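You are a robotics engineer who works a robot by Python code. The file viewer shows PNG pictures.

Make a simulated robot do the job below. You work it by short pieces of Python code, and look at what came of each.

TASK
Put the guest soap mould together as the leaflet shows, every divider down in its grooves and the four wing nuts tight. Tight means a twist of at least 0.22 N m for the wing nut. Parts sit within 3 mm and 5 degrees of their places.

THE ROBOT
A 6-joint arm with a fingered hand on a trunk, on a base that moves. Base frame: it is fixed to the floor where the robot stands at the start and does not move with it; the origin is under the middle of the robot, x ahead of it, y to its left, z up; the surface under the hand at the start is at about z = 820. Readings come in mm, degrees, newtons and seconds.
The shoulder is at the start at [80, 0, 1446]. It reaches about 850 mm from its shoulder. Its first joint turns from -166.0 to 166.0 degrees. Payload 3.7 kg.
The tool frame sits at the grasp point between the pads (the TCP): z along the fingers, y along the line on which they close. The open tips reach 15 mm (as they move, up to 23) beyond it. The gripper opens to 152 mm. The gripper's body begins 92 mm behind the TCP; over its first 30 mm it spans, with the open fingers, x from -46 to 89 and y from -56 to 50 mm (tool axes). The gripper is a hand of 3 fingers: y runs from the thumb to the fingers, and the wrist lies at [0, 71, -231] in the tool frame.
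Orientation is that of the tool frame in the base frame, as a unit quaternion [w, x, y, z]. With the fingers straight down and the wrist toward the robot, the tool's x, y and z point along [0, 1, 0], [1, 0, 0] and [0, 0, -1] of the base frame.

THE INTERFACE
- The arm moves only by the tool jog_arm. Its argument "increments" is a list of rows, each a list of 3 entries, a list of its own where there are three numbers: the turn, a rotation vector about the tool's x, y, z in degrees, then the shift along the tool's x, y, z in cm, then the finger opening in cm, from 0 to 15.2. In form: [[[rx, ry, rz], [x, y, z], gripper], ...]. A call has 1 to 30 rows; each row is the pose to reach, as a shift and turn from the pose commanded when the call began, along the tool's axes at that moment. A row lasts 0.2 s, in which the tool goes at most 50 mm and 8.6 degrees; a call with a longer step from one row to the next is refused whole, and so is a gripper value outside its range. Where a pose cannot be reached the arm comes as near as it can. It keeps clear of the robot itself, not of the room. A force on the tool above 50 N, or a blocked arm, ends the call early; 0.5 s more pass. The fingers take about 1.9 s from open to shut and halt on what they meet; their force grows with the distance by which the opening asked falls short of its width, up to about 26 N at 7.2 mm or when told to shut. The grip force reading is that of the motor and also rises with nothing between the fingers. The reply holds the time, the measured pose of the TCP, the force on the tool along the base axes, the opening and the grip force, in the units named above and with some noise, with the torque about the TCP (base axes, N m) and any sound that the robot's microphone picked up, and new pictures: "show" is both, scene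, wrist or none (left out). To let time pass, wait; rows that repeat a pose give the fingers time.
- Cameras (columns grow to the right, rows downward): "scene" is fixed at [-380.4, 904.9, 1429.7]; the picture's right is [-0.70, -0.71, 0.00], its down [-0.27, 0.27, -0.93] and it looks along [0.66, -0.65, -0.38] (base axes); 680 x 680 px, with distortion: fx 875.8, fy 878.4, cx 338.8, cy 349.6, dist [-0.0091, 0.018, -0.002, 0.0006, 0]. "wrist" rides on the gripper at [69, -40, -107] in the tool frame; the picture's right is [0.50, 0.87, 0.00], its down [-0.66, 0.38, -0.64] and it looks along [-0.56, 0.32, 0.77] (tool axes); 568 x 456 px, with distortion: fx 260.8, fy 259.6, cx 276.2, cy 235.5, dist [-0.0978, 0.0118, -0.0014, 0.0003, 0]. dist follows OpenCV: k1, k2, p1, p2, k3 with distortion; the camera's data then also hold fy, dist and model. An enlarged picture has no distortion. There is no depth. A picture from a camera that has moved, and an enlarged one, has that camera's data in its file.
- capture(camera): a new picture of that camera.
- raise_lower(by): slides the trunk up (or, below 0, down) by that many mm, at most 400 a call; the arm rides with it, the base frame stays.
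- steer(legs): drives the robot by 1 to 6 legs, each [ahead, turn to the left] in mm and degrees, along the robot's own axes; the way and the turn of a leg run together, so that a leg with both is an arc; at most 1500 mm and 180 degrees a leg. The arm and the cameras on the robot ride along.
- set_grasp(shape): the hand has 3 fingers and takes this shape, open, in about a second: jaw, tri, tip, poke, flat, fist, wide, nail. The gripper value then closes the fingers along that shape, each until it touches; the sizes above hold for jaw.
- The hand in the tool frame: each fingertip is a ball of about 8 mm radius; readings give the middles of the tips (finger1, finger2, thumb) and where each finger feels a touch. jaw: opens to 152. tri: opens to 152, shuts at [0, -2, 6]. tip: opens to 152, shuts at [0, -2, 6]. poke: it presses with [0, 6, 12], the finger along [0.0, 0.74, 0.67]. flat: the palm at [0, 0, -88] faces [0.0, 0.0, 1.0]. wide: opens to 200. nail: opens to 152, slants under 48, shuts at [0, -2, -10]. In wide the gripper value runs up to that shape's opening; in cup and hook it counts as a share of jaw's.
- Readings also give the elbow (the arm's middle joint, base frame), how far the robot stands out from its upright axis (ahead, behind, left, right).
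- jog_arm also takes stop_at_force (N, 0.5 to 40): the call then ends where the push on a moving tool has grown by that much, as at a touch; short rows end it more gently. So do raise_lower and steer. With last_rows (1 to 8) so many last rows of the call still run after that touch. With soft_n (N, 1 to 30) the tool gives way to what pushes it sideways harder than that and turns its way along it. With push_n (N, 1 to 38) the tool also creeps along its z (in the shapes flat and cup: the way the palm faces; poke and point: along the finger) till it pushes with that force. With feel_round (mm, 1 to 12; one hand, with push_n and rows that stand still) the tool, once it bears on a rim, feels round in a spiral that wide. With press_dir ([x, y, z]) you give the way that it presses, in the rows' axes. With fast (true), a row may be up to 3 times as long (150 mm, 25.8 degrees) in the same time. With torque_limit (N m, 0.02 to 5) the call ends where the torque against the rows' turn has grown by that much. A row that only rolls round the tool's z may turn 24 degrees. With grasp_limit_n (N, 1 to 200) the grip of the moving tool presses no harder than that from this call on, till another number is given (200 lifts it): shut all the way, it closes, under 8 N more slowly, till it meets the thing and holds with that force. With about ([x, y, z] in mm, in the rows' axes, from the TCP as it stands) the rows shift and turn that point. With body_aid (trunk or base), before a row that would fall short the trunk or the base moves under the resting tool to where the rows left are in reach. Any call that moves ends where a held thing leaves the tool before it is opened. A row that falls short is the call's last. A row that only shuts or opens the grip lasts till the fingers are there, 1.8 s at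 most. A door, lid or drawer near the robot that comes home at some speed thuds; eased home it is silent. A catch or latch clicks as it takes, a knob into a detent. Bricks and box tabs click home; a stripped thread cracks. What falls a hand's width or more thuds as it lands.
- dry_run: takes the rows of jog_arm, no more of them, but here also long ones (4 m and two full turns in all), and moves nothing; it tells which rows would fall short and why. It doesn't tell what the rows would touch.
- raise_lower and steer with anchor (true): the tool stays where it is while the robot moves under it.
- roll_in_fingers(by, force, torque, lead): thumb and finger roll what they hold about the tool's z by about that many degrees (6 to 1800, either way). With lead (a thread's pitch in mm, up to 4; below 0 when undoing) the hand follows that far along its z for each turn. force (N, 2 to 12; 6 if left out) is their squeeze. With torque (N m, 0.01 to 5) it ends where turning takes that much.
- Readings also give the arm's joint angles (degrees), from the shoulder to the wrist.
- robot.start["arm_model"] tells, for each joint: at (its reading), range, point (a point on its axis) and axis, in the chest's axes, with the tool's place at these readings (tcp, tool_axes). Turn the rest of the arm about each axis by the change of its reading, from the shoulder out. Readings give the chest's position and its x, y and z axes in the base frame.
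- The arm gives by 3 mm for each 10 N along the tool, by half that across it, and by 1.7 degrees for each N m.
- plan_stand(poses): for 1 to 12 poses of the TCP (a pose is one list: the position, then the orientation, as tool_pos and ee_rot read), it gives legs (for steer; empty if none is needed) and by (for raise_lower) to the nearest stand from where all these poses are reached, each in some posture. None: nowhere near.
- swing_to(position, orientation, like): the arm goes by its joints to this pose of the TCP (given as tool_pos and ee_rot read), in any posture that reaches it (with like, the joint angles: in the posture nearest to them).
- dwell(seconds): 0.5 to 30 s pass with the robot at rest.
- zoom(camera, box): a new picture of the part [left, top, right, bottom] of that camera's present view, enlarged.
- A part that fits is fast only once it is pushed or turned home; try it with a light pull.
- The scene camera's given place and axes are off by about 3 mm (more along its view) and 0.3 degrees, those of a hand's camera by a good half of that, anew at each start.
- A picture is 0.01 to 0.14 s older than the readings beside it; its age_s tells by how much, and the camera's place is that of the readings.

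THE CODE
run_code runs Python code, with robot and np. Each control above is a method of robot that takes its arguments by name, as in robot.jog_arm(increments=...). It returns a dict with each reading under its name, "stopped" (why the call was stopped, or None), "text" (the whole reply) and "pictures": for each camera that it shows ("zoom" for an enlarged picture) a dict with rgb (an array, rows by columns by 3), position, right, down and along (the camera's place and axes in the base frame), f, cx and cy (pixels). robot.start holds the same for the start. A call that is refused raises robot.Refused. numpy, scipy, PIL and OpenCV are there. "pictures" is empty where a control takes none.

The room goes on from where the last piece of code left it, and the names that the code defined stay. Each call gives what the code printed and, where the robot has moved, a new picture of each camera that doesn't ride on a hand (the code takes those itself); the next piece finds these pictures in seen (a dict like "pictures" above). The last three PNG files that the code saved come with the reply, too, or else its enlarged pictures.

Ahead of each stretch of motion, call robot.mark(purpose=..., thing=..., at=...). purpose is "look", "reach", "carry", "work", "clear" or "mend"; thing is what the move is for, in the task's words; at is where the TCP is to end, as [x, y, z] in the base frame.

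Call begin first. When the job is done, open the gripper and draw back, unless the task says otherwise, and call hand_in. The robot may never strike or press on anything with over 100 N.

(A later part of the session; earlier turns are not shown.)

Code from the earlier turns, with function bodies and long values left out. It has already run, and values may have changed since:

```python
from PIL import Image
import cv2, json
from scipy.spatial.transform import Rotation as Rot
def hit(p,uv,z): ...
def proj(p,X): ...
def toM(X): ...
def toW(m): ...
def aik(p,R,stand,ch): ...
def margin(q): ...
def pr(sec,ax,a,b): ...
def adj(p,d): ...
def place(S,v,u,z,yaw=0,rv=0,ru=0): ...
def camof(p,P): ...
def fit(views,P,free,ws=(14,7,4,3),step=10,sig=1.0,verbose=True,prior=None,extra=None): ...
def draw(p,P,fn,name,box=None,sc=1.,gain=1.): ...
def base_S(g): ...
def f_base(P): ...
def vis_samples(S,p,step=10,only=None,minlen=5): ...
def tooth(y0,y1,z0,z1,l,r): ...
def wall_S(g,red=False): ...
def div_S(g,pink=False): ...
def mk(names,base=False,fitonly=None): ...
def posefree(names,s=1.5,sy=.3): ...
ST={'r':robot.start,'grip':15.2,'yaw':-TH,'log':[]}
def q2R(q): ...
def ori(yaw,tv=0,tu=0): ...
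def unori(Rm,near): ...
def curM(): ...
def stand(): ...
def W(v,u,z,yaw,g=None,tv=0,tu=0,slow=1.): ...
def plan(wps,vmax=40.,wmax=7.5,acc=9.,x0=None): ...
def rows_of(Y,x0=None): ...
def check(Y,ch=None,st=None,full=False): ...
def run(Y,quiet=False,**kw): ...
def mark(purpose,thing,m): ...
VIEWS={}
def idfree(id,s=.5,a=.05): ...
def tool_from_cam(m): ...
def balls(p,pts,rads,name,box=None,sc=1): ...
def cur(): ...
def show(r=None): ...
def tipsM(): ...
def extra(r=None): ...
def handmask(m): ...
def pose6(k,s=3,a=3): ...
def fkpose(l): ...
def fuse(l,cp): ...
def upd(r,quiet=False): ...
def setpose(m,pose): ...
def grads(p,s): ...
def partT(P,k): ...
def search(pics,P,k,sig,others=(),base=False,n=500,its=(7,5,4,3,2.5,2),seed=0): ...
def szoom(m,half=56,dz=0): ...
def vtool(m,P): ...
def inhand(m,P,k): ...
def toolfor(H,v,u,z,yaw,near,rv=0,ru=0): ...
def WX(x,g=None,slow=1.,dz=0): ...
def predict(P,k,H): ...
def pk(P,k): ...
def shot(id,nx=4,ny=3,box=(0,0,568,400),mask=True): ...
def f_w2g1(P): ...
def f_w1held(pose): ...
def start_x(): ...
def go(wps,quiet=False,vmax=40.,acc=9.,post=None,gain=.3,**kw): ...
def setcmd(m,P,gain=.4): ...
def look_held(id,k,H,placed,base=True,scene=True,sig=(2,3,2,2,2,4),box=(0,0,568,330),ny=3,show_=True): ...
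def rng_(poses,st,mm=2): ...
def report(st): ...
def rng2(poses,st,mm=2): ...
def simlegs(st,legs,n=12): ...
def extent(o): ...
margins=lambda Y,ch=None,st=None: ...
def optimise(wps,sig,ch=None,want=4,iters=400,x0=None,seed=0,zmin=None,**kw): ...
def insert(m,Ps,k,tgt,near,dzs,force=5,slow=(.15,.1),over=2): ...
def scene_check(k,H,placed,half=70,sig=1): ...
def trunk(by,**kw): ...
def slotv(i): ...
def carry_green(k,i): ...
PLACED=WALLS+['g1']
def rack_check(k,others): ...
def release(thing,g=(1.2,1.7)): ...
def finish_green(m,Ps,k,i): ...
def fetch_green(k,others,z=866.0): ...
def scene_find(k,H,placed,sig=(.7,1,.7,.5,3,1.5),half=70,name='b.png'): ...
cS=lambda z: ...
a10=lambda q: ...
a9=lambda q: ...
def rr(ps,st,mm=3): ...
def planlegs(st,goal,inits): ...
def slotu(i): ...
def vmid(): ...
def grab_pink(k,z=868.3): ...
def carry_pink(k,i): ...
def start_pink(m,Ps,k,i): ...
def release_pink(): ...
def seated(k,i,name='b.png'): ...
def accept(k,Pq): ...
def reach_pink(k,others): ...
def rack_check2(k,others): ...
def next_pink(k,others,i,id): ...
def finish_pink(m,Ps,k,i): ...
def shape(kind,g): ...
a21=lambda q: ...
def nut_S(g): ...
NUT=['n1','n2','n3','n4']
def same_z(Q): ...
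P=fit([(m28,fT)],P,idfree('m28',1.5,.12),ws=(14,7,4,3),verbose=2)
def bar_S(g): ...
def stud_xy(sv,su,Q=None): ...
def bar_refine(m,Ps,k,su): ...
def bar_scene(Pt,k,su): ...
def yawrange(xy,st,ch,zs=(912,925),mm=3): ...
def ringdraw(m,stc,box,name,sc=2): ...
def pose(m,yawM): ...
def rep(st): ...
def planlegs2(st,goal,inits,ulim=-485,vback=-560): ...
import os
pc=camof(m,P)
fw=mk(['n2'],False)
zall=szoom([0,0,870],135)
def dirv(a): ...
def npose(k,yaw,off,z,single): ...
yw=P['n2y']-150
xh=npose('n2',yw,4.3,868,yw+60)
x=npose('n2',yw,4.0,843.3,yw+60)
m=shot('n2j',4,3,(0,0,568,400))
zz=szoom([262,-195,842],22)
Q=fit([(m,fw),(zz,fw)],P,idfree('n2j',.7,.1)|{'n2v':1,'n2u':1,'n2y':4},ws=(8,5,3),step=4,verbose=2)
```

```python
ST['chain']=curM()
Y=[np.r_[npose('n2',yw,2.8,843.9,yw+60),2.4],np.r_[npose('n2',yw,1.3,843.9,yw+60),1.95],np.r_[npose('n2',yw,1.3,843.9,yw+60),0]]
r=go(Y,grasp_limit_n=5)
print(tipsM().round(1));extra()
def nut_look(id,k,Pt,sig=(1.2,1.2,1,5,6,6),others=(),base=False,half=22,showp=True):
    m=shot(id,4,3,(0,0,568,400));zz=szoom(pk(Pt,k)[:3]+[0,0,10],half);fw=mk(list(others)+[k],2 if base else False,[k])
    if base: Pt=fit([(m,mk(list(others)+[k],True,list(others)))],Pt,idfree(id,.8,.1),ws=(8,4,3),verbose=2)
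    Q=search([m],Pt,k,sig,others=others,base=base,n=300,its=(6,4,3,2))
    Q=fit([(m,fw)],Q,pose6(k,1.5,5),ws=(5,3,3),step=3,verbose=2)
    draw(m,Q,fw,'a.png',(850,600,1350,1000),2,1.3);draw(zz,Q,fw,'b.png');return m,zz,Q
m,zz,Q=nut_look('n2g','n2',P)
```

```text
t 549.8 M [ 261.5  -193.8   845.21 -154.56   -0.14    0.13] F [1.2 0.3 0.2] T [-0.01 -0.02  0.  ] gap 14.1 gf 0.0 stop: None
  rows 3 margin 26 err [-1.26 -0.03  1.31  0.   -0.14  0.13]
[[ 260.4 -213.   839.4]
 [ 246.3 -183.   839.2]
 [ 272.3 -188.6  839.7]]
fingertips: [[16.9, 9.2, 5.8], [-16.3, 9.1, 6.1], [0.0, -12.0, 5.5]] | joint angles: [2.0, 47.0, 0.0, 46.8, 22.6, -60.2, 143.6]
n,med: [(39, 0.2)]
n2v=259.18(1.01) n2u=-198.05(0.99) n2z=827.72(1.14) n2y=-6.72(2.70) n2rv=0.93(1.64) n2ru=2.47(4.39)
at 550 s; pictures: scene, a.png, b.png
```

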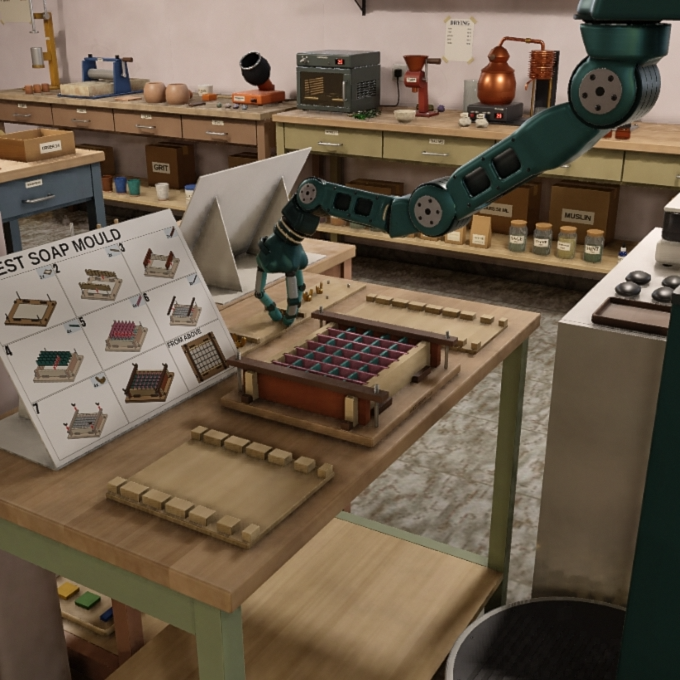

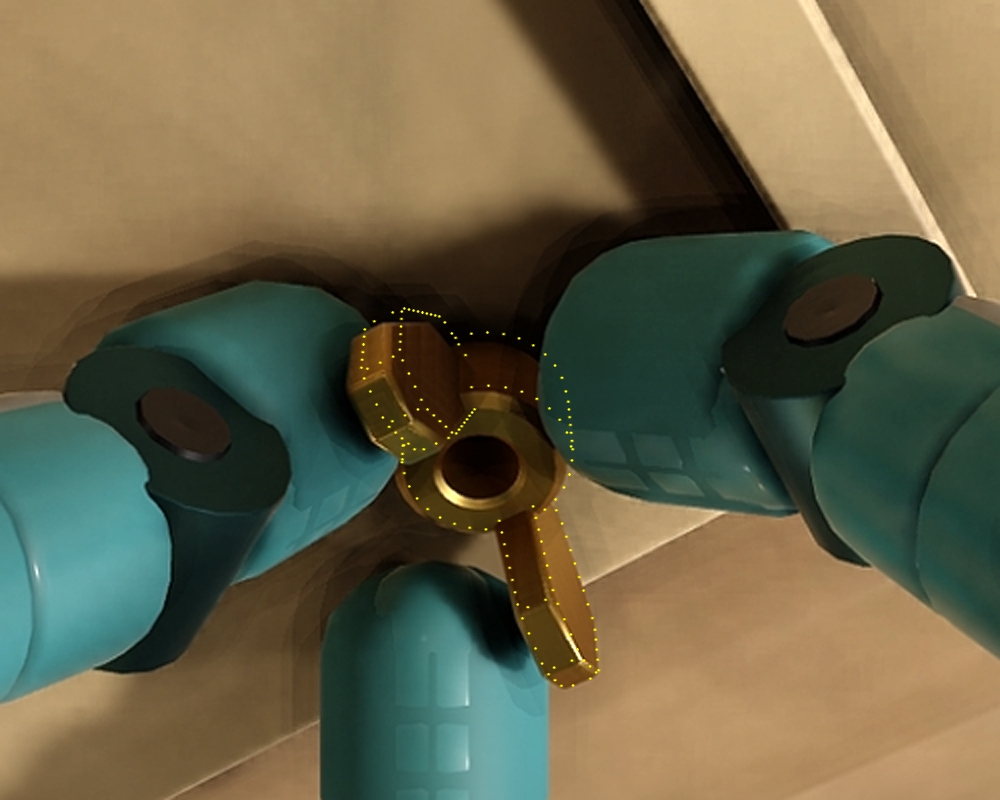

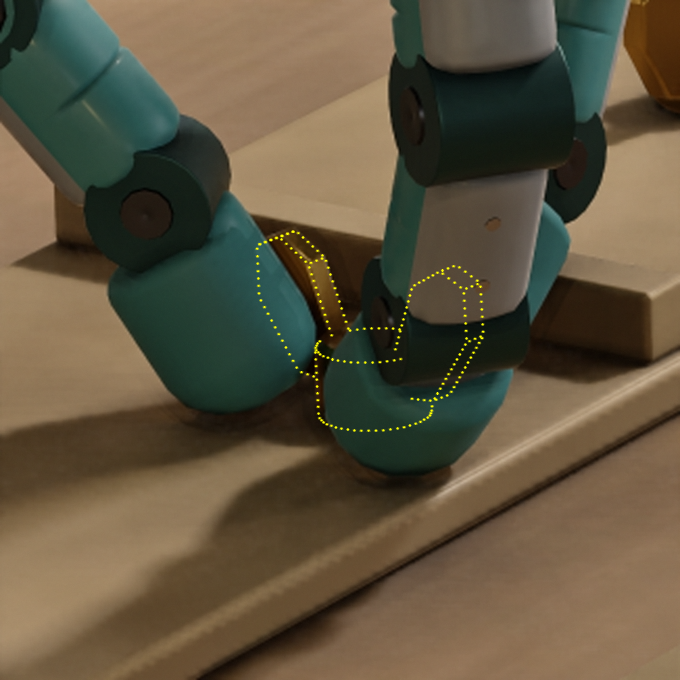

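```python
print(ST['r']['text'])
r=upd(robot.dwell(seconds=0.5));extra(r);print(tipsM().round(1))
m,zz,Q=nut_look('n2g','n2',Q)
```

```text
time_s: 549.8
tool_pos: [851.8, -156.6, 845.4]
ee_rot: [0.0, 0.907, -0.422, -0.002]
wrist_force: [1.1, 0.6, 0.2]
ft_torque: [-0.01, -0.02, 0.0]
finger_gap: 14.1
grip_force: 0.0
shape: jaw
fingertips: [[16.9, 9.2, 5.8], [-16.3, 9.1, 6.1], [0.0, -12.0, 5.5]]
joint angles: [2.0, 47.0, 0.0, 46.8, 22.6, -60.2, 143.6]
elbow: [539.6, -242.5, 1095.1]
joints allow a turn about the tool's z of: [20.0, -30.0]
trunk travel left (down, up): [-661.0, 179.0]
robot x, y, heading: [187.5, -304.5, 11.0]
stands out: [775.0, 268.0, 304.0, 304.0]
chest position: [190.0, -302.6, 1300.5]
chest axes: [[0.9814, 0.1918, -0.0001], [-0.1918, 0.9814, 0.0], [0.0001, 0.0, 1.0]]
t 550.3 M [ 261.5  -193.78  845.21 -154.56   -0.14    0.13] F [-0.3 -0.7 -1. ] T [ 0.03 -0.01 -0.02] gap 8.9 gf 3.4 stop: None
mean force: [-0.18, 0.34, 0.27] | fingertips: [[15.5, 8.3, 4.7], [-13.4, 7.6, 4.5], [-0.6, -5.2, 4.9]] | touch: [[7.5, 9.9, 5.5], [-6.2, 9.7, 7.2], [2.1, 1.9, 5.9]] | joint angles: [2.0, 47.0, 0.0, 46.8, 22.6, -60.2, 143.6]
[[ 260.7 -211.3  840.5]
 [ 248.9 -184.9  840.8]
 [ 265.9 -191.   840.3]]
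n,med: [(70, 0.61)]
n2v=253.73(1.01) n2u=-197.46(0.73) n2z=828.07(1.09) n2y=-16.36(1.60) n2rv=6.89(1.37) n2ru=4.07(4.62)
at 550 s; pictures: scene, a.png, b.png
```

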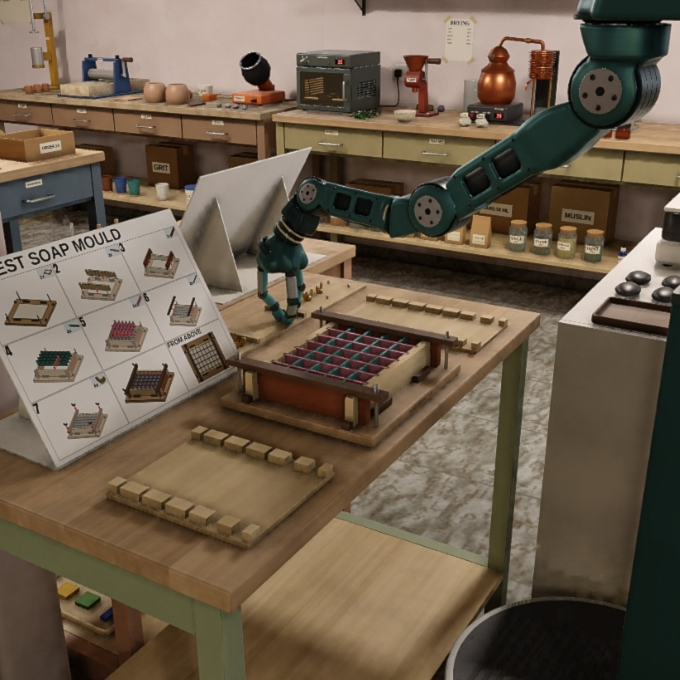

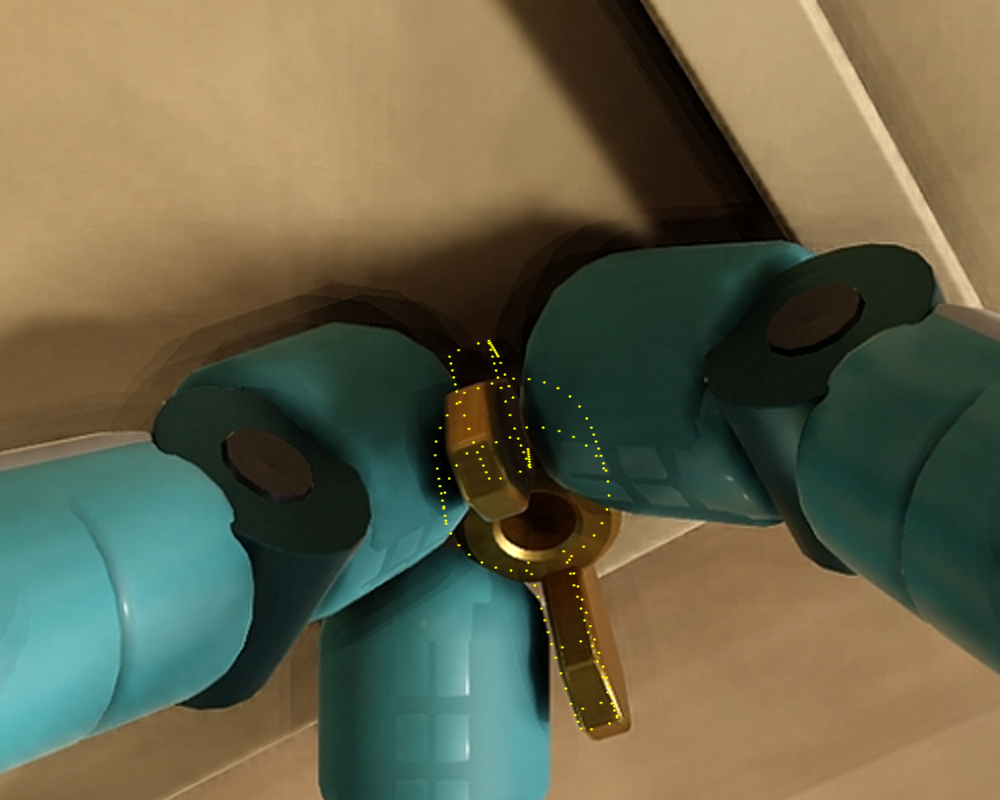

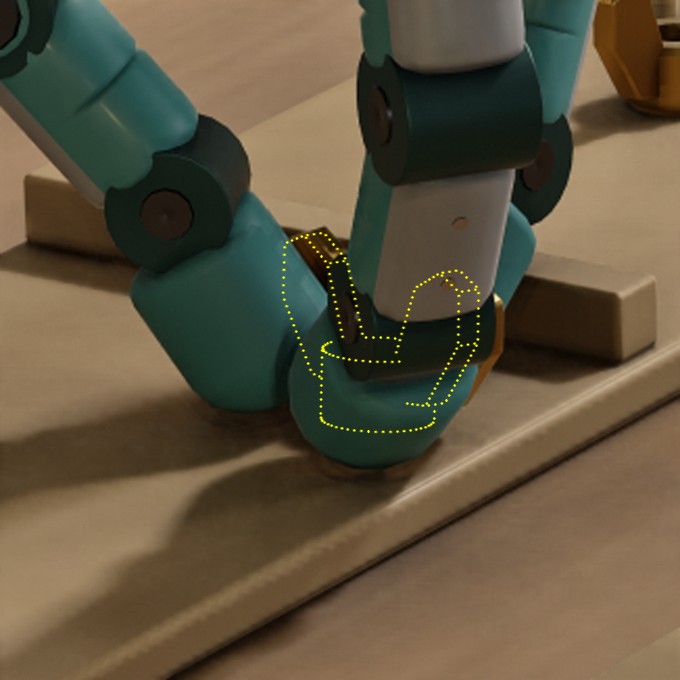

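```python
z=robot.zoom(camera='wrist',box=[232,170,326,264])['pictures']['zoom'];print(z['rgb'].shape,z['f']);Image.fromarray(np.clip(z['rgb']*1.6,0,255).astype(np.uint8)).resize((1000,1000),Image.BICUBIC).save('a.png')
```

```text
(453, 568, 3) 1241.3
at 550 s; pictures: a.png
```

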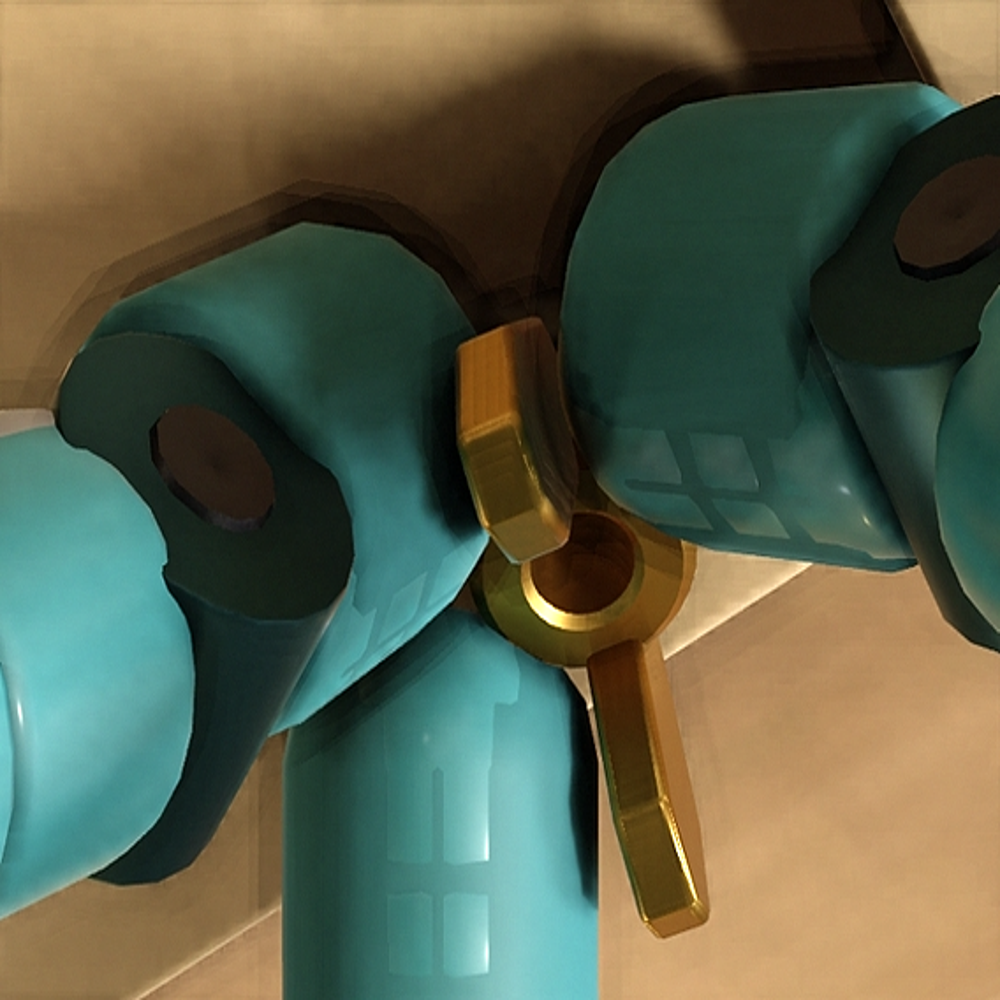

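```python
def fmask(p,dil=7):
    im=cv2.GaussianBlur(np.asarray(p['rgb'],np.float32),(0,0),1.5);R,G,B=im[...,0],im[...,1],im[...,2]
    t=(G>R*1.12+1)&(B>R*.95);t=cv2.morphologyEx(t.astype(np.uint8),cv2.MORPH_OPEN,np.ones((5,5),np.uint8))
    p['mask']=cv2.dilate(t,cv2.getStructuringElement(cv2.MORPH_ELLIPSE,(dil,dil)))>0
    for k in [k for k in p if k.startswith('_g')]: del p[k]
    return p
def nut_S(g):
    R,h,c=g['nR'],g['nh'],g['nc'];an=np.arange(20)*np.pi/10
    ring=lambda r,z:np.c_[r*np.cos(an),r*np.sin(an),np.full(20,z)]
    S=[np.vstack([ring(R-c,g['nb']),ring(R,g['nb']+c),ring(R,h-c),ring(R-c,h)]),np.vstack([ring(g['nr'],h-.05),ring(g['nr'],h+.03)])]
    pol=[(g['a0'],g['z0']),(g['a1'],g['z1']),(g['a2'],g['z2']),(g['a3'],g['z3']),(g['a4'],g['z4']),(g['a5'],g['z5']),(g['a0'],g['z6'])]
    for s in (1,-1): S.append(pr([(s*a,z) for a,z in pol],1,-g['nt']/2,g['nt']/2))
    return S
P.update(nc=.8,nr=3.9,nh=10.2,nb=0.3)
Vn=dict(P,n2v=262.7,n2u=-195.1,n2y=-4.6)
mi,mj,mg=[fmask(VIEWS[k]) for k in ('n2i','n2j','b1g')];z3=szoom([291,-350,838],19);z1=szoom([258.6,-44.6,838],18)
f2=mk(['n2']);f3=mk(['n3']);f34=mk(['n3','n4']);f1=mk(['n1'])
free={k:.5 for k in ['nR','nh','nr','nt','nb','a1','z1','a2','z2','a3','z3','a4','z4','a5','z5','z6','z0']}|{'nc':.2}|idfree('n2i',.7,.05)|idfree('n2j',.7,.05)|idfree('b1g',.7,.05)
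for k in NUT: free|={k+'v':.5,k+'u':.5,k+'y':2}
Vn=fit([(mi,f2),(mj,f2),(mg,f3),(z3,f34),(z1,f1)],Vn,free,ws=(5,4,3,3),step=3)
ims=[]
for p,f,k in ((mi,f2,'n2'),(mj,f2,'n2'),(mg,f3,'n3')):
    c=proj(camof(p,Vn),toW(pk(Vn,k)[:3]+[0,0,12]))[0].astype(int);draw(p,Vn,f,'t.png',(c[0]-80,c[1]-130,c[0]+80,c[1]+130),2.6,1.4);ims.append(np.array(Image.open('t.png')))
os.remove('t.png');Image.fromarray(np.hstack(ims)).save('a.png');draw(z3,Vn,f34,'b.png',sc=1.3)
```

```text
n,med: [(449, 0.49), (489, 0.45), (469, 0.91), (1152, 0.44), (692, 0.46)]
nR=7.56(0.03) nh=10.40(0.09) nr=3.92(0.05) nt=3.29(0.04) nb=0.39(0.09) a1=11.76(0.15) z1=4.23(0.14) a2=18.05(0.11) z2=13.37(0.14) a3=17.88(0.11) z3=20.44(0.12) a4=14.03(0.09) z4=22.37(0.10) a5=8.86(0.08) z5=19.25(0.11) z6=9.99(0.26) z0=2.87(0.26) nc=1.00(0.03) n1v=258.60(0.13) n1u=-44.65(0.17) n1y=-13.68(0.22) n2v=262.82(0.36) n2u=-194.79(0.36) n2y=-4.31(0.17) n3v=289.30(0.14) n3u=-325.46(0.21) n3y=89.01(0.14) n4v=293.57(0.14) n4u=-378.64(0.22) n4y=-77.72(0.17)
at 550 s; pictures: a.png, b.png
```

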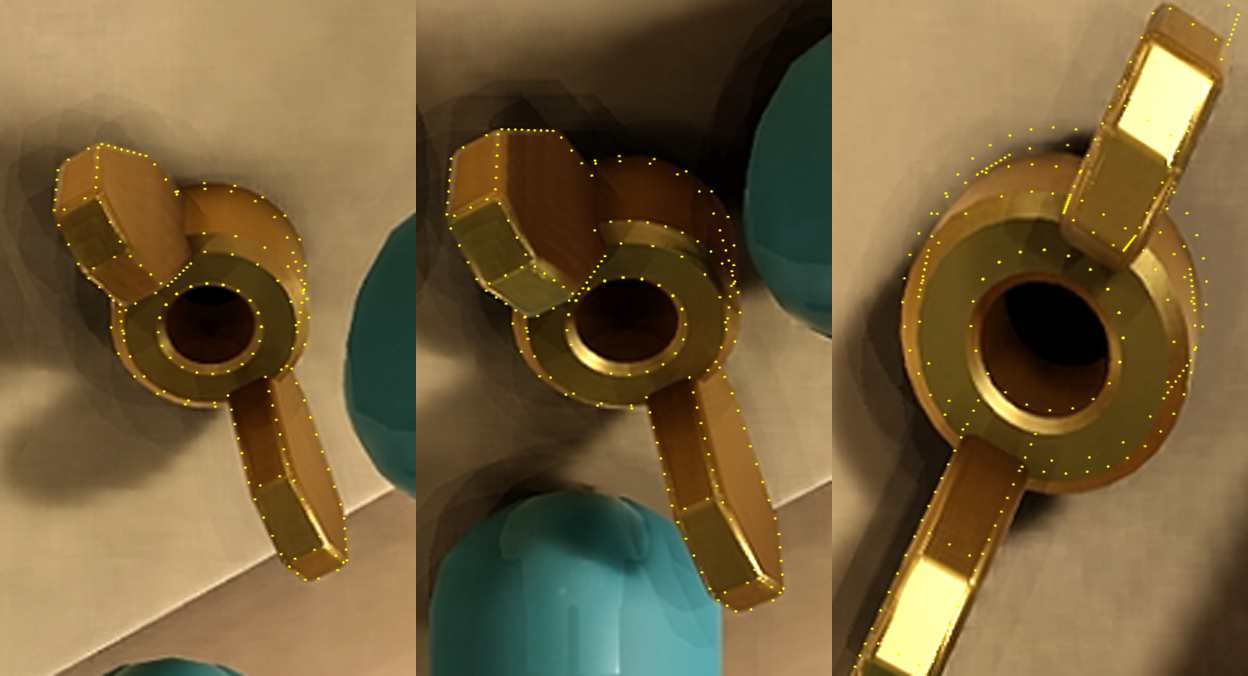

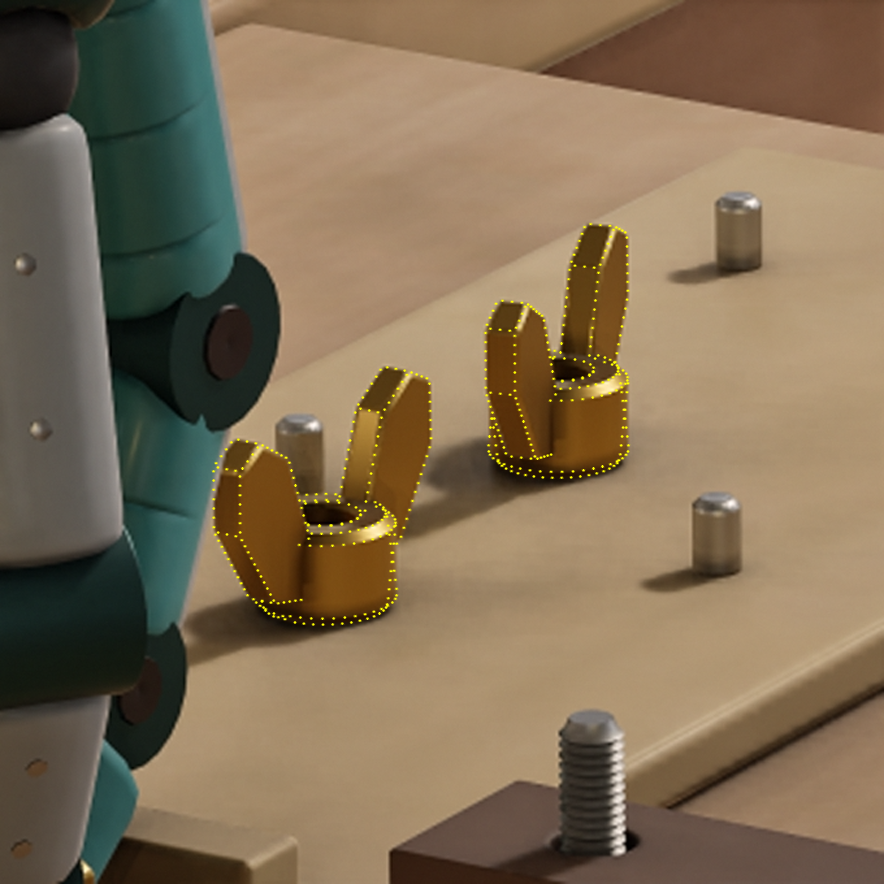

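```python
def nut_S(g):
    R,h,c=g['nR'],g['nh'],g['nc'];an=np.arange(20)*np.pi/10
    ring=lambda r,z:np.c_[r*np.cos(an),r*np.sin(an),np.full(20,z)]
    S=[np.vstack([ring(R,g['nb']),ring(R,h-c)]),np.vstack([ring(R,h-c),ring(R-c,h)]),np.vstack([ring(g['nr'],h-.05),ring(g['nr'],h+.03)])]
    pol=[(g['a0'],g['z0']),(g['a1'],g['z1']),(g['a2'],g['z2']),(g['a3'],g['z3']),(g['a4'],g['z4']),(g['a5'],g['z5']),(g['a0'],g['z6'])]
    for s in (1,-1): S.append(pr([(s*a,z) for a,z in pol],1,-g['nt']/2,g['nt']/2))
    return S
Vn['nb']=.8
Vn=fit([(mg,f3)],Vn,idfree('b1g',1.5,.05),ws=(12,8,5),step=3,verbose=2)
Vn=fit([(mi,f2),(mj,f2),(mg,f3),(z3,f34),(z1,f1)],Vn,free,ws=(4,3,3),step=3)
for k in ['nR','nh','nr','nt','nb','nc','a1','z1','a2','z2','a3','z3','a4','z4','a5','z5','z6','z0']+[n+a for n in ('n1','n3','n4') for a in 'vuy']: P[k]=Vn[k]
def wz(id,box=(232,170,326,264)):
    z=robot.zoom(camera='wrist',box=list(box))['pictures']['zoom'];z['cam']='W';z['id']=id;z['r']=ST['log'][-1];setpose(z,cur());VIEWS[id]=fmask(z,9);return z
def nut_look(id,k,Pt,sig=(1.5,1.5,1.2,7,7,7),half=20,usescene=True,prior=(2,8)):
    z=wz(id);zz=fmask(szoom(pk(Pt,k)[:3]+[0,0,10],half),9);fw=mk([k]);pics=[z,zz] if usescene else [z]
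    Q=search(pics,Pt,k,sig,n=400,its=(9,6,4,3,2))
    Q=fit([(p,fw) for p in pics],Q,pose6(k,*prior),ws=(5,4,3),step=4,verbose=2)
    draw(z,Q,fw,'t.png',None,1.5,1.4);a=np.array(Image.open('t.png'));draw(zz,Q,fw,'t.png');b=np.array(Image.open('t.png'));os.remove('t.png')
    Image.fromarray(np.hstack([a[:680,100:760],b[:len(a[:680])]])).save('a.png');return z,zz,Q
z,zz,Q=nut_look('n2g','n2',dict(P,n2v=253.5,n2u=-198,n2y=-16,n2z=828.3),sig=(2,2,1.5,8,8,8),usescene=False)
```

```text
n,med: [(593, 0.7)]
b1g_x=1.13(0.11) b1g_y=-0.71(0.17) b1g_z=-1.38(0.29) b1g_a=0.01(0.05) b1g_b=-0.02(0.05) b1g_c=0.01(0.05)
n,med: [(446, 0.42), (499, 0.35), (581, 0.51), (1078, 0.44), (631, 0.4)]
nR=7.54(0.02) nh=10.39(0.08) nr=3.96(0.04) nt=3.28(0.04) nb=0.81(0.10) a1=11.84(0.15) z1=4.29(0.14) a2=18.13(0.10) z2=13.43(0.14) a3=17.76(0.09) z3=20.48(0.11) a4=14.02(0.09) z4=22.36(0.10) a5=8.90(0.08) z5=19.24(0.11) z6=10.11(0.30) z0=2.65(0.23) nc=1.01(0.03) n1v=258.59(0.13) n1u=-44.65(0.17) n1y=-13.77(0.22) n2v=262.83(0.36) n2u=-194.80(0.36) n2y=-4.29(0.17) n3v=289.29(0.14) n3u=-325.46(0.21) n3y=89.35(0.17) n4v=293.57(0.14) n4u=-378.63(0.22) n4y=-77.69(0.17)
n,med: [(384, 0.53)]
n2v=252.74(0.32) n2u=-198.74(0.18) n2z=828.83(0.40) n2y=-12.32(0.18) n2rv=0.71(0.35) n2ru=-2.26(0.30)
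at 550 s; pictures: a.png
```

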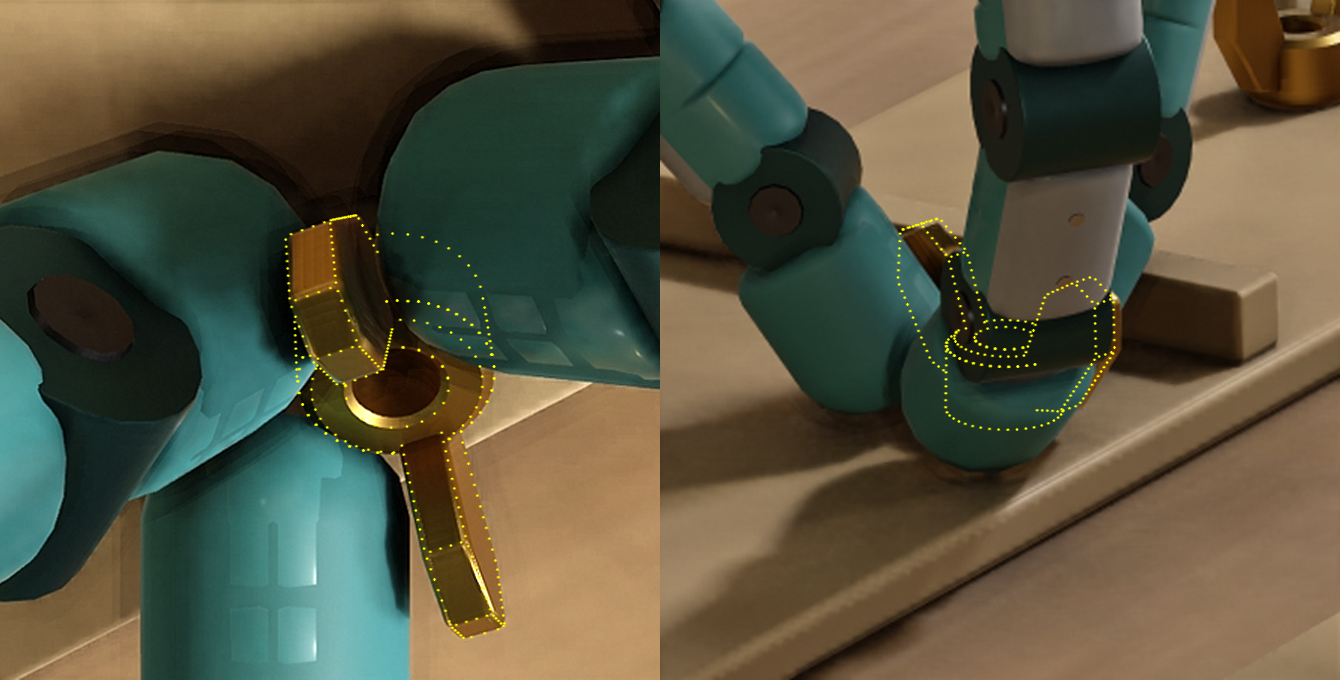

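```python
def tips_of(x,g):
    r=g*5+8.2;return np.array([x[:2]+r*dirv(x[3]+a) for a in (60,-60,180)])
def nutframe(T,c,y): return np.c_[(T-c)@dirv(y),(T-c)@dirv(y+90)]
P.update(n2v=Q['n2v'],n2u=Q['n2u'],n2y=Q['n2y']);yw=P['n2y']-150
x0=curM();x1=npose('n2',yw,3.2,844.6,yw+60);x2=npose('n2',yw,1.3,844.5,yw+60)
for x,g in ((x0,2.4),((x0+x1)/2,2.4),(x1,2.4),(x2,1.9),(x2,1.5)): print(nutframe(tips_of(x,g),pk(Q,'n2')[:2],Q['n2y']).round(1).tolist(),tips_of(x,g)[0].round(1))
```

```text
[[10.2, -13.3], [-11.2, 14.4], [23.5, 19.1]] [ 259.9 -213.9]
[[5.1, -15.2], [-14.4, 13.9], [20.5, 16.2]] [ 254.5 -214.7]
[[-0.0, -17.0], [-17.5, 13.3], [17.5, 13.3]] [ 249.1 -215.4]
[[-0.0, -16.4], [-15.3, 10.2], [15.3, 10.2]] [ 249.2 -214.8]
[[-0.0, -14.4], [-13.6, 9.2], [13.6, 9.1]] [ 249.7 -212.8]
at 550 s; pictures: none, as the robot has not moved
```

```python
ST['chain']=curM();x0=curM();x1=npose('n2',yw,3.7,844.6,yw+60)
mark('mend','wing nut',x1)
r=go([np.r_[x0,2.4],np.r_[x0*.75+x1*.25,2.4],np.r_[x0*.3+x1*.7,2.4],np.r_[x1,2.4]]);extra();print(tipsM().round(1))
z,zz,Q=nut_look('n2g','n2',dict(Q,n2z=827.6,n2rv=0,n2ru=0),sig=(1.5,1.5,.5,6,2,2),usescene=False,prior=(2,3))
print(nutframe(tipsM()[:,:2],pk(Q,'n2')[:2],Q['n2y']).round(1).tolist())
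```

```text
t 552.1 M [ 254.69 -195.89  844.17 -162.4     0.3    -0.02] F [-0.6  0.1  0. ] T [0.01 0.02 0.02] gap 22.6 gf 0.1 stop: None
  rows 4 margin 18 err [ 1.17 -0.76 -0.43 -0.08  0.3  -0.02]
fingertips: [[17.1, 9.6, 6.8], [-16.9, 9.9, 5.9], [0.0, -20.2, 6.6]] | joint angles: [1.3, 43.4, 0.0, 53.7, 16.5, -60.1, 154.0]
[[ 250.7 -215.1  837.4]
 [ 240.2 -182.8  838.2]
 [ 274.  -189.8  837.7]]
n,med: [(539, 0.41)]
n2v=251.50(0.21) n2u=-198.81(0.16) n2z=827.65(0.31) n2y=-11.00(0.17) n2rv=-0.05(0.26) n2ru=0.06(0.27)
[[2.4, -16.1], [-14.2, 13.6], [20.3, 13.1]]
at 552 s; pictures: scene, a.png
```

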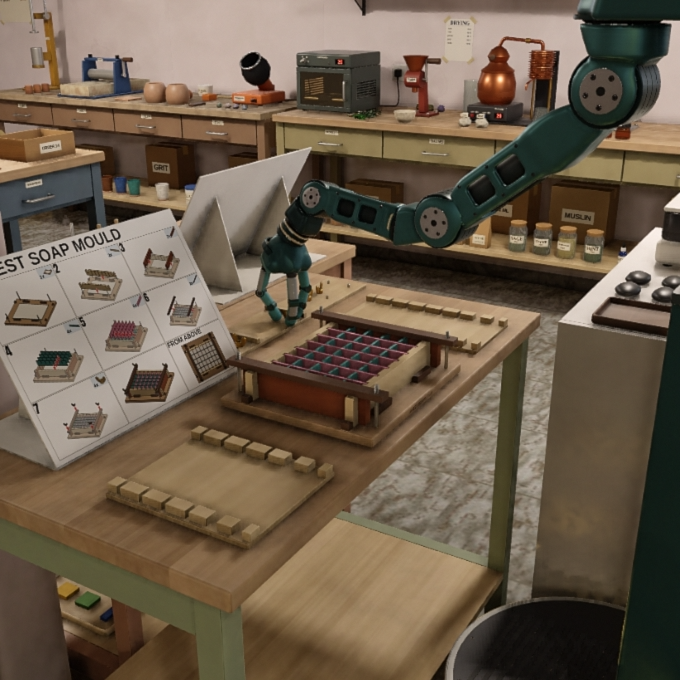

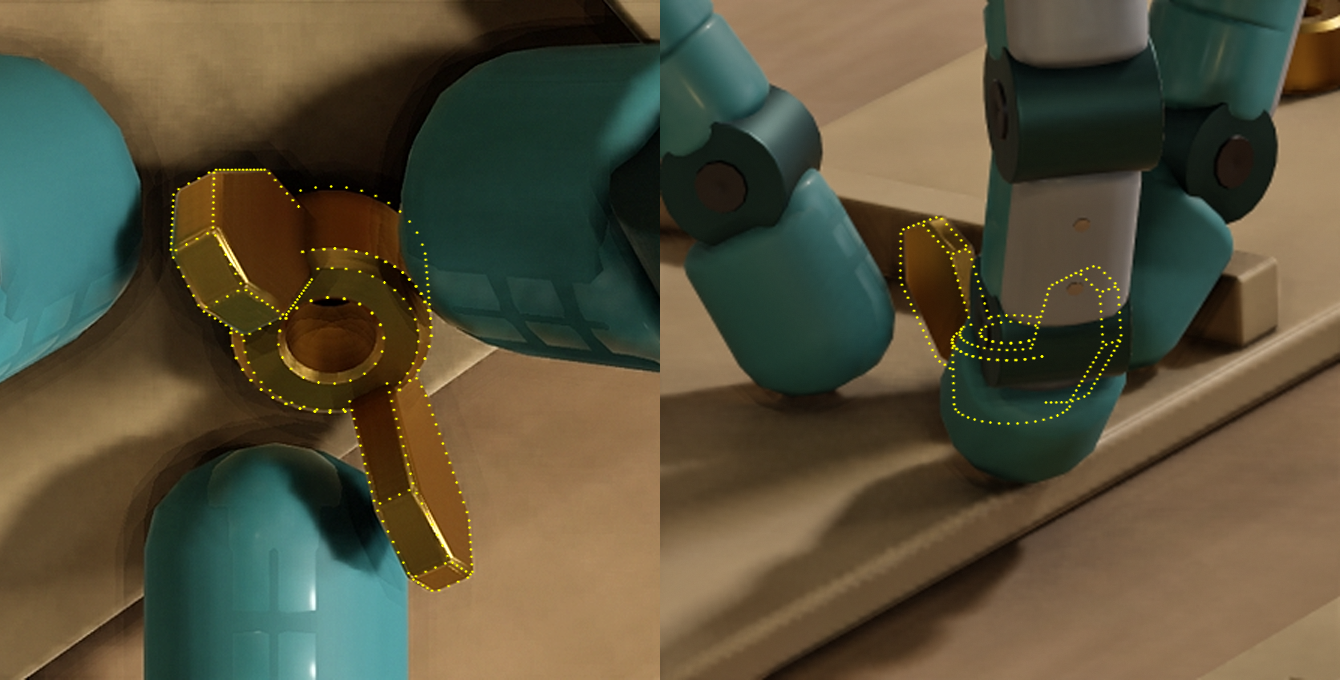

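```python
P.update(n2v=Q['n2v'],n2u=Q['n2u'],n2y=Q['n2y']);yw=P['n2y']-150
ST['chain']=curM()*.7+ST['chain']*.3;x2=npose('n2',yw,1.5,844.9,yw+60)
mark('reach','wing nut',x2)
r=go([np.r_[x2,2.4],np.r_[x2,2.0],np.r_[x2,1.6],np.r_[x2,1.1]]);extra();print(tipsM().round(1))
z,zz,Q=nut_look('n2g','n2',Q,sig=(1.5,1.5,.7,5,4,4),usescene=False,prior=(2,5))
print(nutframe(tipsM()[:,:2],pk(Q,'n2')[:2],Q['n2y']).round(1).tolist())
```

```text
t 553.6 M [ 251.99 -196.93  845.81 -160.82    0.31   -0.04] F [-0.1 -0.2 -0.5] T [-0.02 -0.05  0.03] gap 15.7 gf 5.5 stop: None
  rows 4 margin 20 err [ 0.2   0.41  0.91  0.18  0.31 -0.04]
mean force: [-0.18, 0.08, 0.31] | fingertips: [[13.8, 8.1, 6.1], [-12.2, 7.3, 5.9], [-0.1, -14.4, 4.4]] | touch: [[8.2, 4.1, 8.2], [-6.2, 7.9, 6.1], [4.8, -10.1, 5.9]] | joint angles: [1.6, 43.1, 0.0, 54.7, 17.6, -61.3, 152.2]
[[ 248.9 -212.6  839.7]
 [ 241.1 -187.8  839.8]
 [ 265.6 -192.1  841.5]]
n,med: [(385, 0.52)]
n2v=251.77(0.26) n2u=-196.61(0.21) n2z=829.24(0.39) n2y=-9.42(0.19) n2rv=10.35(0.30) n2ru=1.16(0.34)
[[-0.2, -16.3], [-12.0, 6.9], [12.9, 6.7]]
at 554 s; pictures: scene, a.png
```

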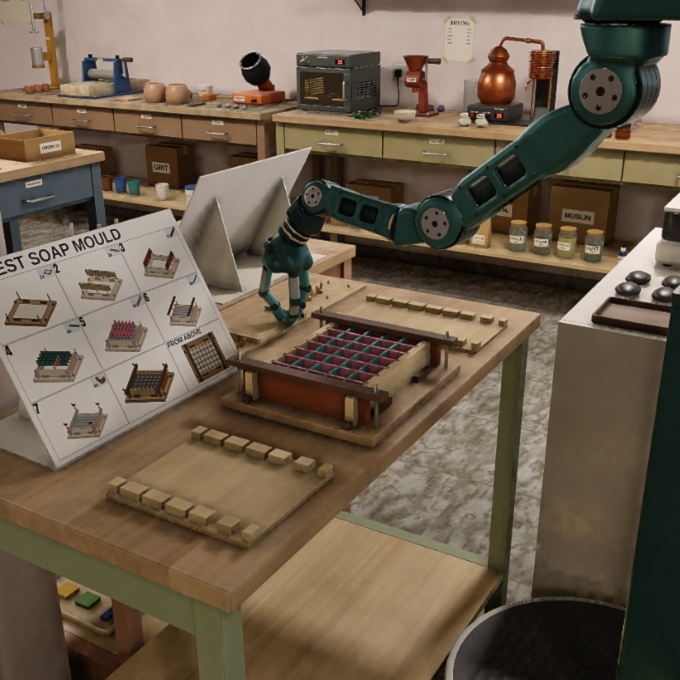

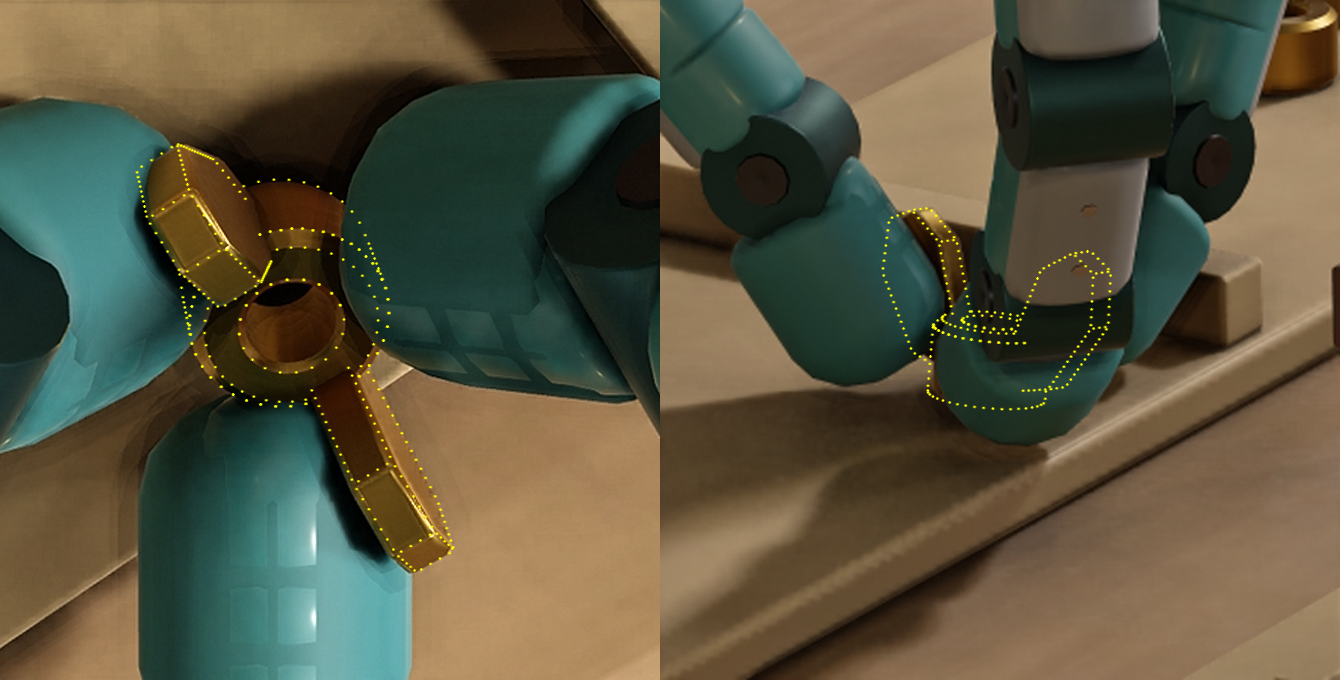

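```python
H=inhand(z,Q,'n2');print(H[1],Rot.from_matrix(H[0]).as_euler('ZYX',degrees=True))
def nut_tool(H,xy,zb,ty):
    """tool pose that holds the nut upright with its bottom at zb and tool yaw about ty"""
    x=toolfor(H,xy[0],xy[1],zb,0,ty);return toolfor(H,xy[0],xy[1],zb,ty-x[3],ty)
def nut_range(H,xy,st,ch,zs=(905,915),mm=3):
    ys=np.arange(-200,20,2.);ok=[min(margin(aik(x[:3],ori(*x[3:]),st,ch)) for x in [nut_tool(H,xy,zb,y) for zb in zs])>mm for y in ys];best=(0,0,0);i=0
    while i<len(ys):
        if ok[i]:
            j=i
            while j+1<len(ys) and ok[j+1]: j+=1
            if j-i>best[0]: best=(j-i,round(ys[i]),round(ys[j]))
            i=j
        i+=1
    return best[1:]
st=stand()[0]
for nm,s in (('fr',(1,-1)),('nr',(-1,-1))):
    print(nm,[(c,nut_range(H,stud_xy(*s),st,c)) for c in (1340,1380,1400,1420,1440,1460,1475)])
```

```text
[-0.41  0.18 16.57] [ -61.4    -1.47 -169.66]
fr [(1340, (-162, -84)), (1380, (-162, -74)), (1400, (-160, -68)), (1420, (-160, -62)), (1440, (-160, -54)), (1460, (-160, -44)), (1475, (-160, -32))]
nr [(1340, (-196, -190)), (1380, (-150, -88)), (1400, (-148, -82)), (1420, (-148, -78)), (1440, (-148, -72)), (1460, (-148, -68)), (1475, (-148, -64))]
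at 554 s; pictures: none, as the robot has not moved
```

```python
S_fr=stud_xy(1,-1);xh=nut_tool(H,S_fr,914,-44)
mark('carry','wing nut',xh);ST['chain']=curM()
trunk(166);extra()
z,zz,Q=nut_look('n2k','n2',predict(P,'n2',H),sig=(1,1,1,4,4,4),usescene=True,prior=(2,5))
H=inhand(z,Q,'n2');print(H[1],Rot.from_matrix(H[0]).as_euler('ZYX',degrees=True))
print(nut_range(H,S_fr,*stand()))
```

```text
t 556.0 M [ 252.16 -197.2  1010.49 -160.85    0.3    -0.05] F [-0.5 -0.8  0.1] T [ 0.02 -0.01  0.  ] gap 13.8 gf 5.1 stop: None
chain err [ 0.17 -0.27 -1.32 -0.03 -0.01 -0.  ] ((np.float64(-416.1890614468715), np.float64(-167.46028991009106), np.float64(-3.610120895838614)), np.float64(1464.0))
fingertips: [[9.7, 5.3, 4.5], [-10.5, 5.6, 4.1], [0.4, -12.0, 4.8]] | touch: [[5.2, 6.5, 11.4], [-4.5, 7.0, 11.5], [2.4, -6.1, 6.7]] | joint angles: [1.6, 43.0, 0.0, 55.1, 17.5, -61.5, 152.3]
n,med: [(199, 0.89), (51, 1.04)]
n2v=248.31(0.20) n2u=-196.36(0.11) n2z=994.99(0.10) n2y=-11.36(0.26) n2rv=18.11(0.38) n2ru=0.13(0.62)
[-2.09  3.43 15.49] [ -59.49   -0.44 -161.9 ]
(-158, -36)
at 556 s; pictures: scene, a.png
```

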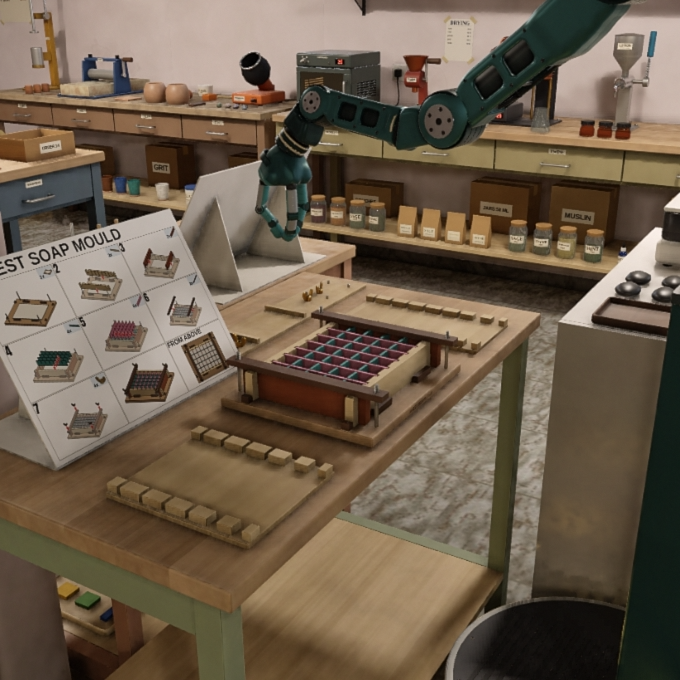

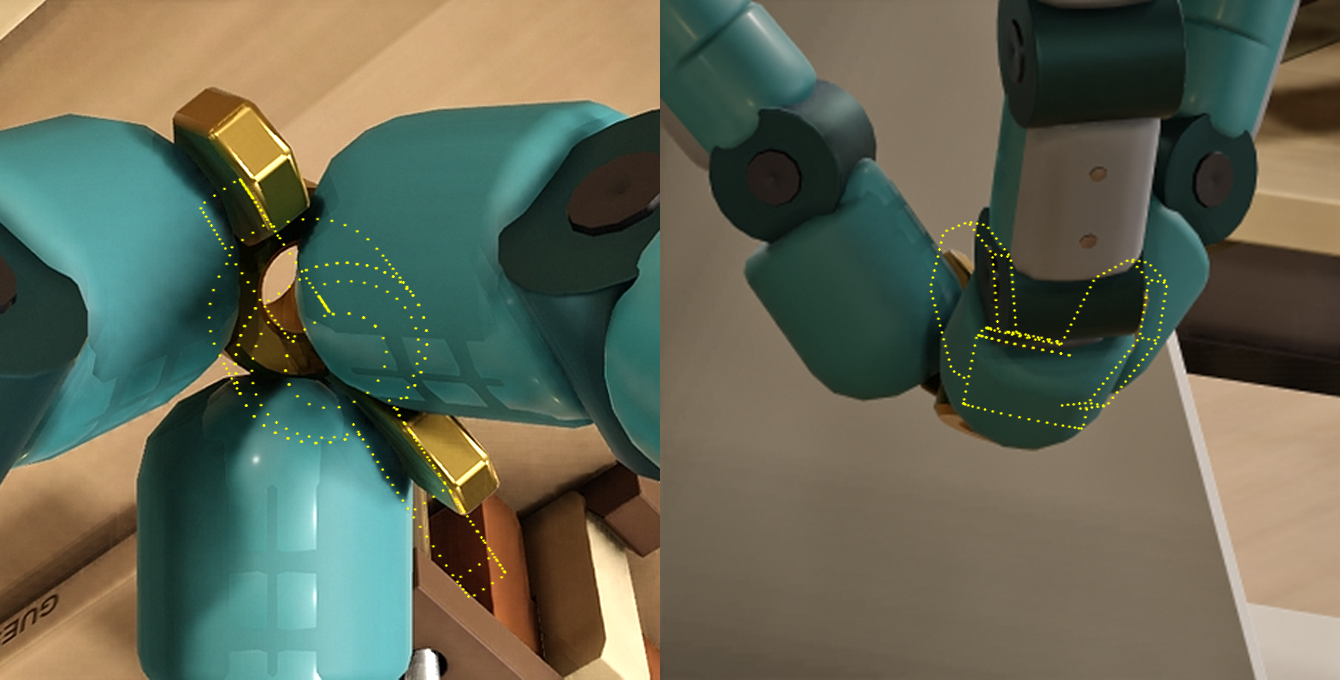

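```python
fw=mk(['n2']);best=[]
for seed,(rv,dz) in enumerate(((30,-3),(40,-2),(25,-5))):
    Qs=dict(Q,n2v=252,n2u=-191,n2z=994+dz,n2rv=rv,n2y=-10,n2ru=0)
    Qs=search([z,zz],Qs,'n2',(2,2.5,2.5,8,8,8),n=500,its=(10,7,4,3,2),seed=seed)
    Qs=fit([(z,fw),(zz,fw)],Qs,pose6('n2',2,8),ws=(6,4,3),step=4,verbose=2);best.append(Qs)
def nshow(z,zz,Q,k):
    fw=mk([k]);draw(z,Q,fw,'t.png',None,1.5,1.4);a=np.array(Image.open('t.png'));draw(zz,Q,fw,'t.png');b=np.array(Image.open('t.png'));os.remove('t.png')
    Image.fromarray(np.hstack([a[:680,100:760],b[:len(a[:680])]])).save('a.png')
nshow(z,zz,best[0],'n2')
```

```text
n,med: [(261, 0.61), (71, 1.0)]
n2v=252.58(0.11) n2u=-195.30(0.10) n2z=992.85(0.09) n2y=-10.32(0.18) n2rv=30.89(0.33) n2ru=4.23(0.32)
n,med: [(261, 0.62), (71, 0.96)]
n2v=252.58(0.11) n2u=-195.30(0.10) n2z=992.86(0.09) n2y=-10.31(0.18) n2rv=30.89(0.33) n2ru=4.24(0.32)
n,med: [(265, 0.73), (74, 1.42)]
n2v=252.34(0.14) n2u=-195.38(0.10) n2z=992.77(0.10) n2y=-10.15(0.20) n2rv=30.45(0.36) n2ru=4.66(0.36)
at 556 s; pictures: a.png
```

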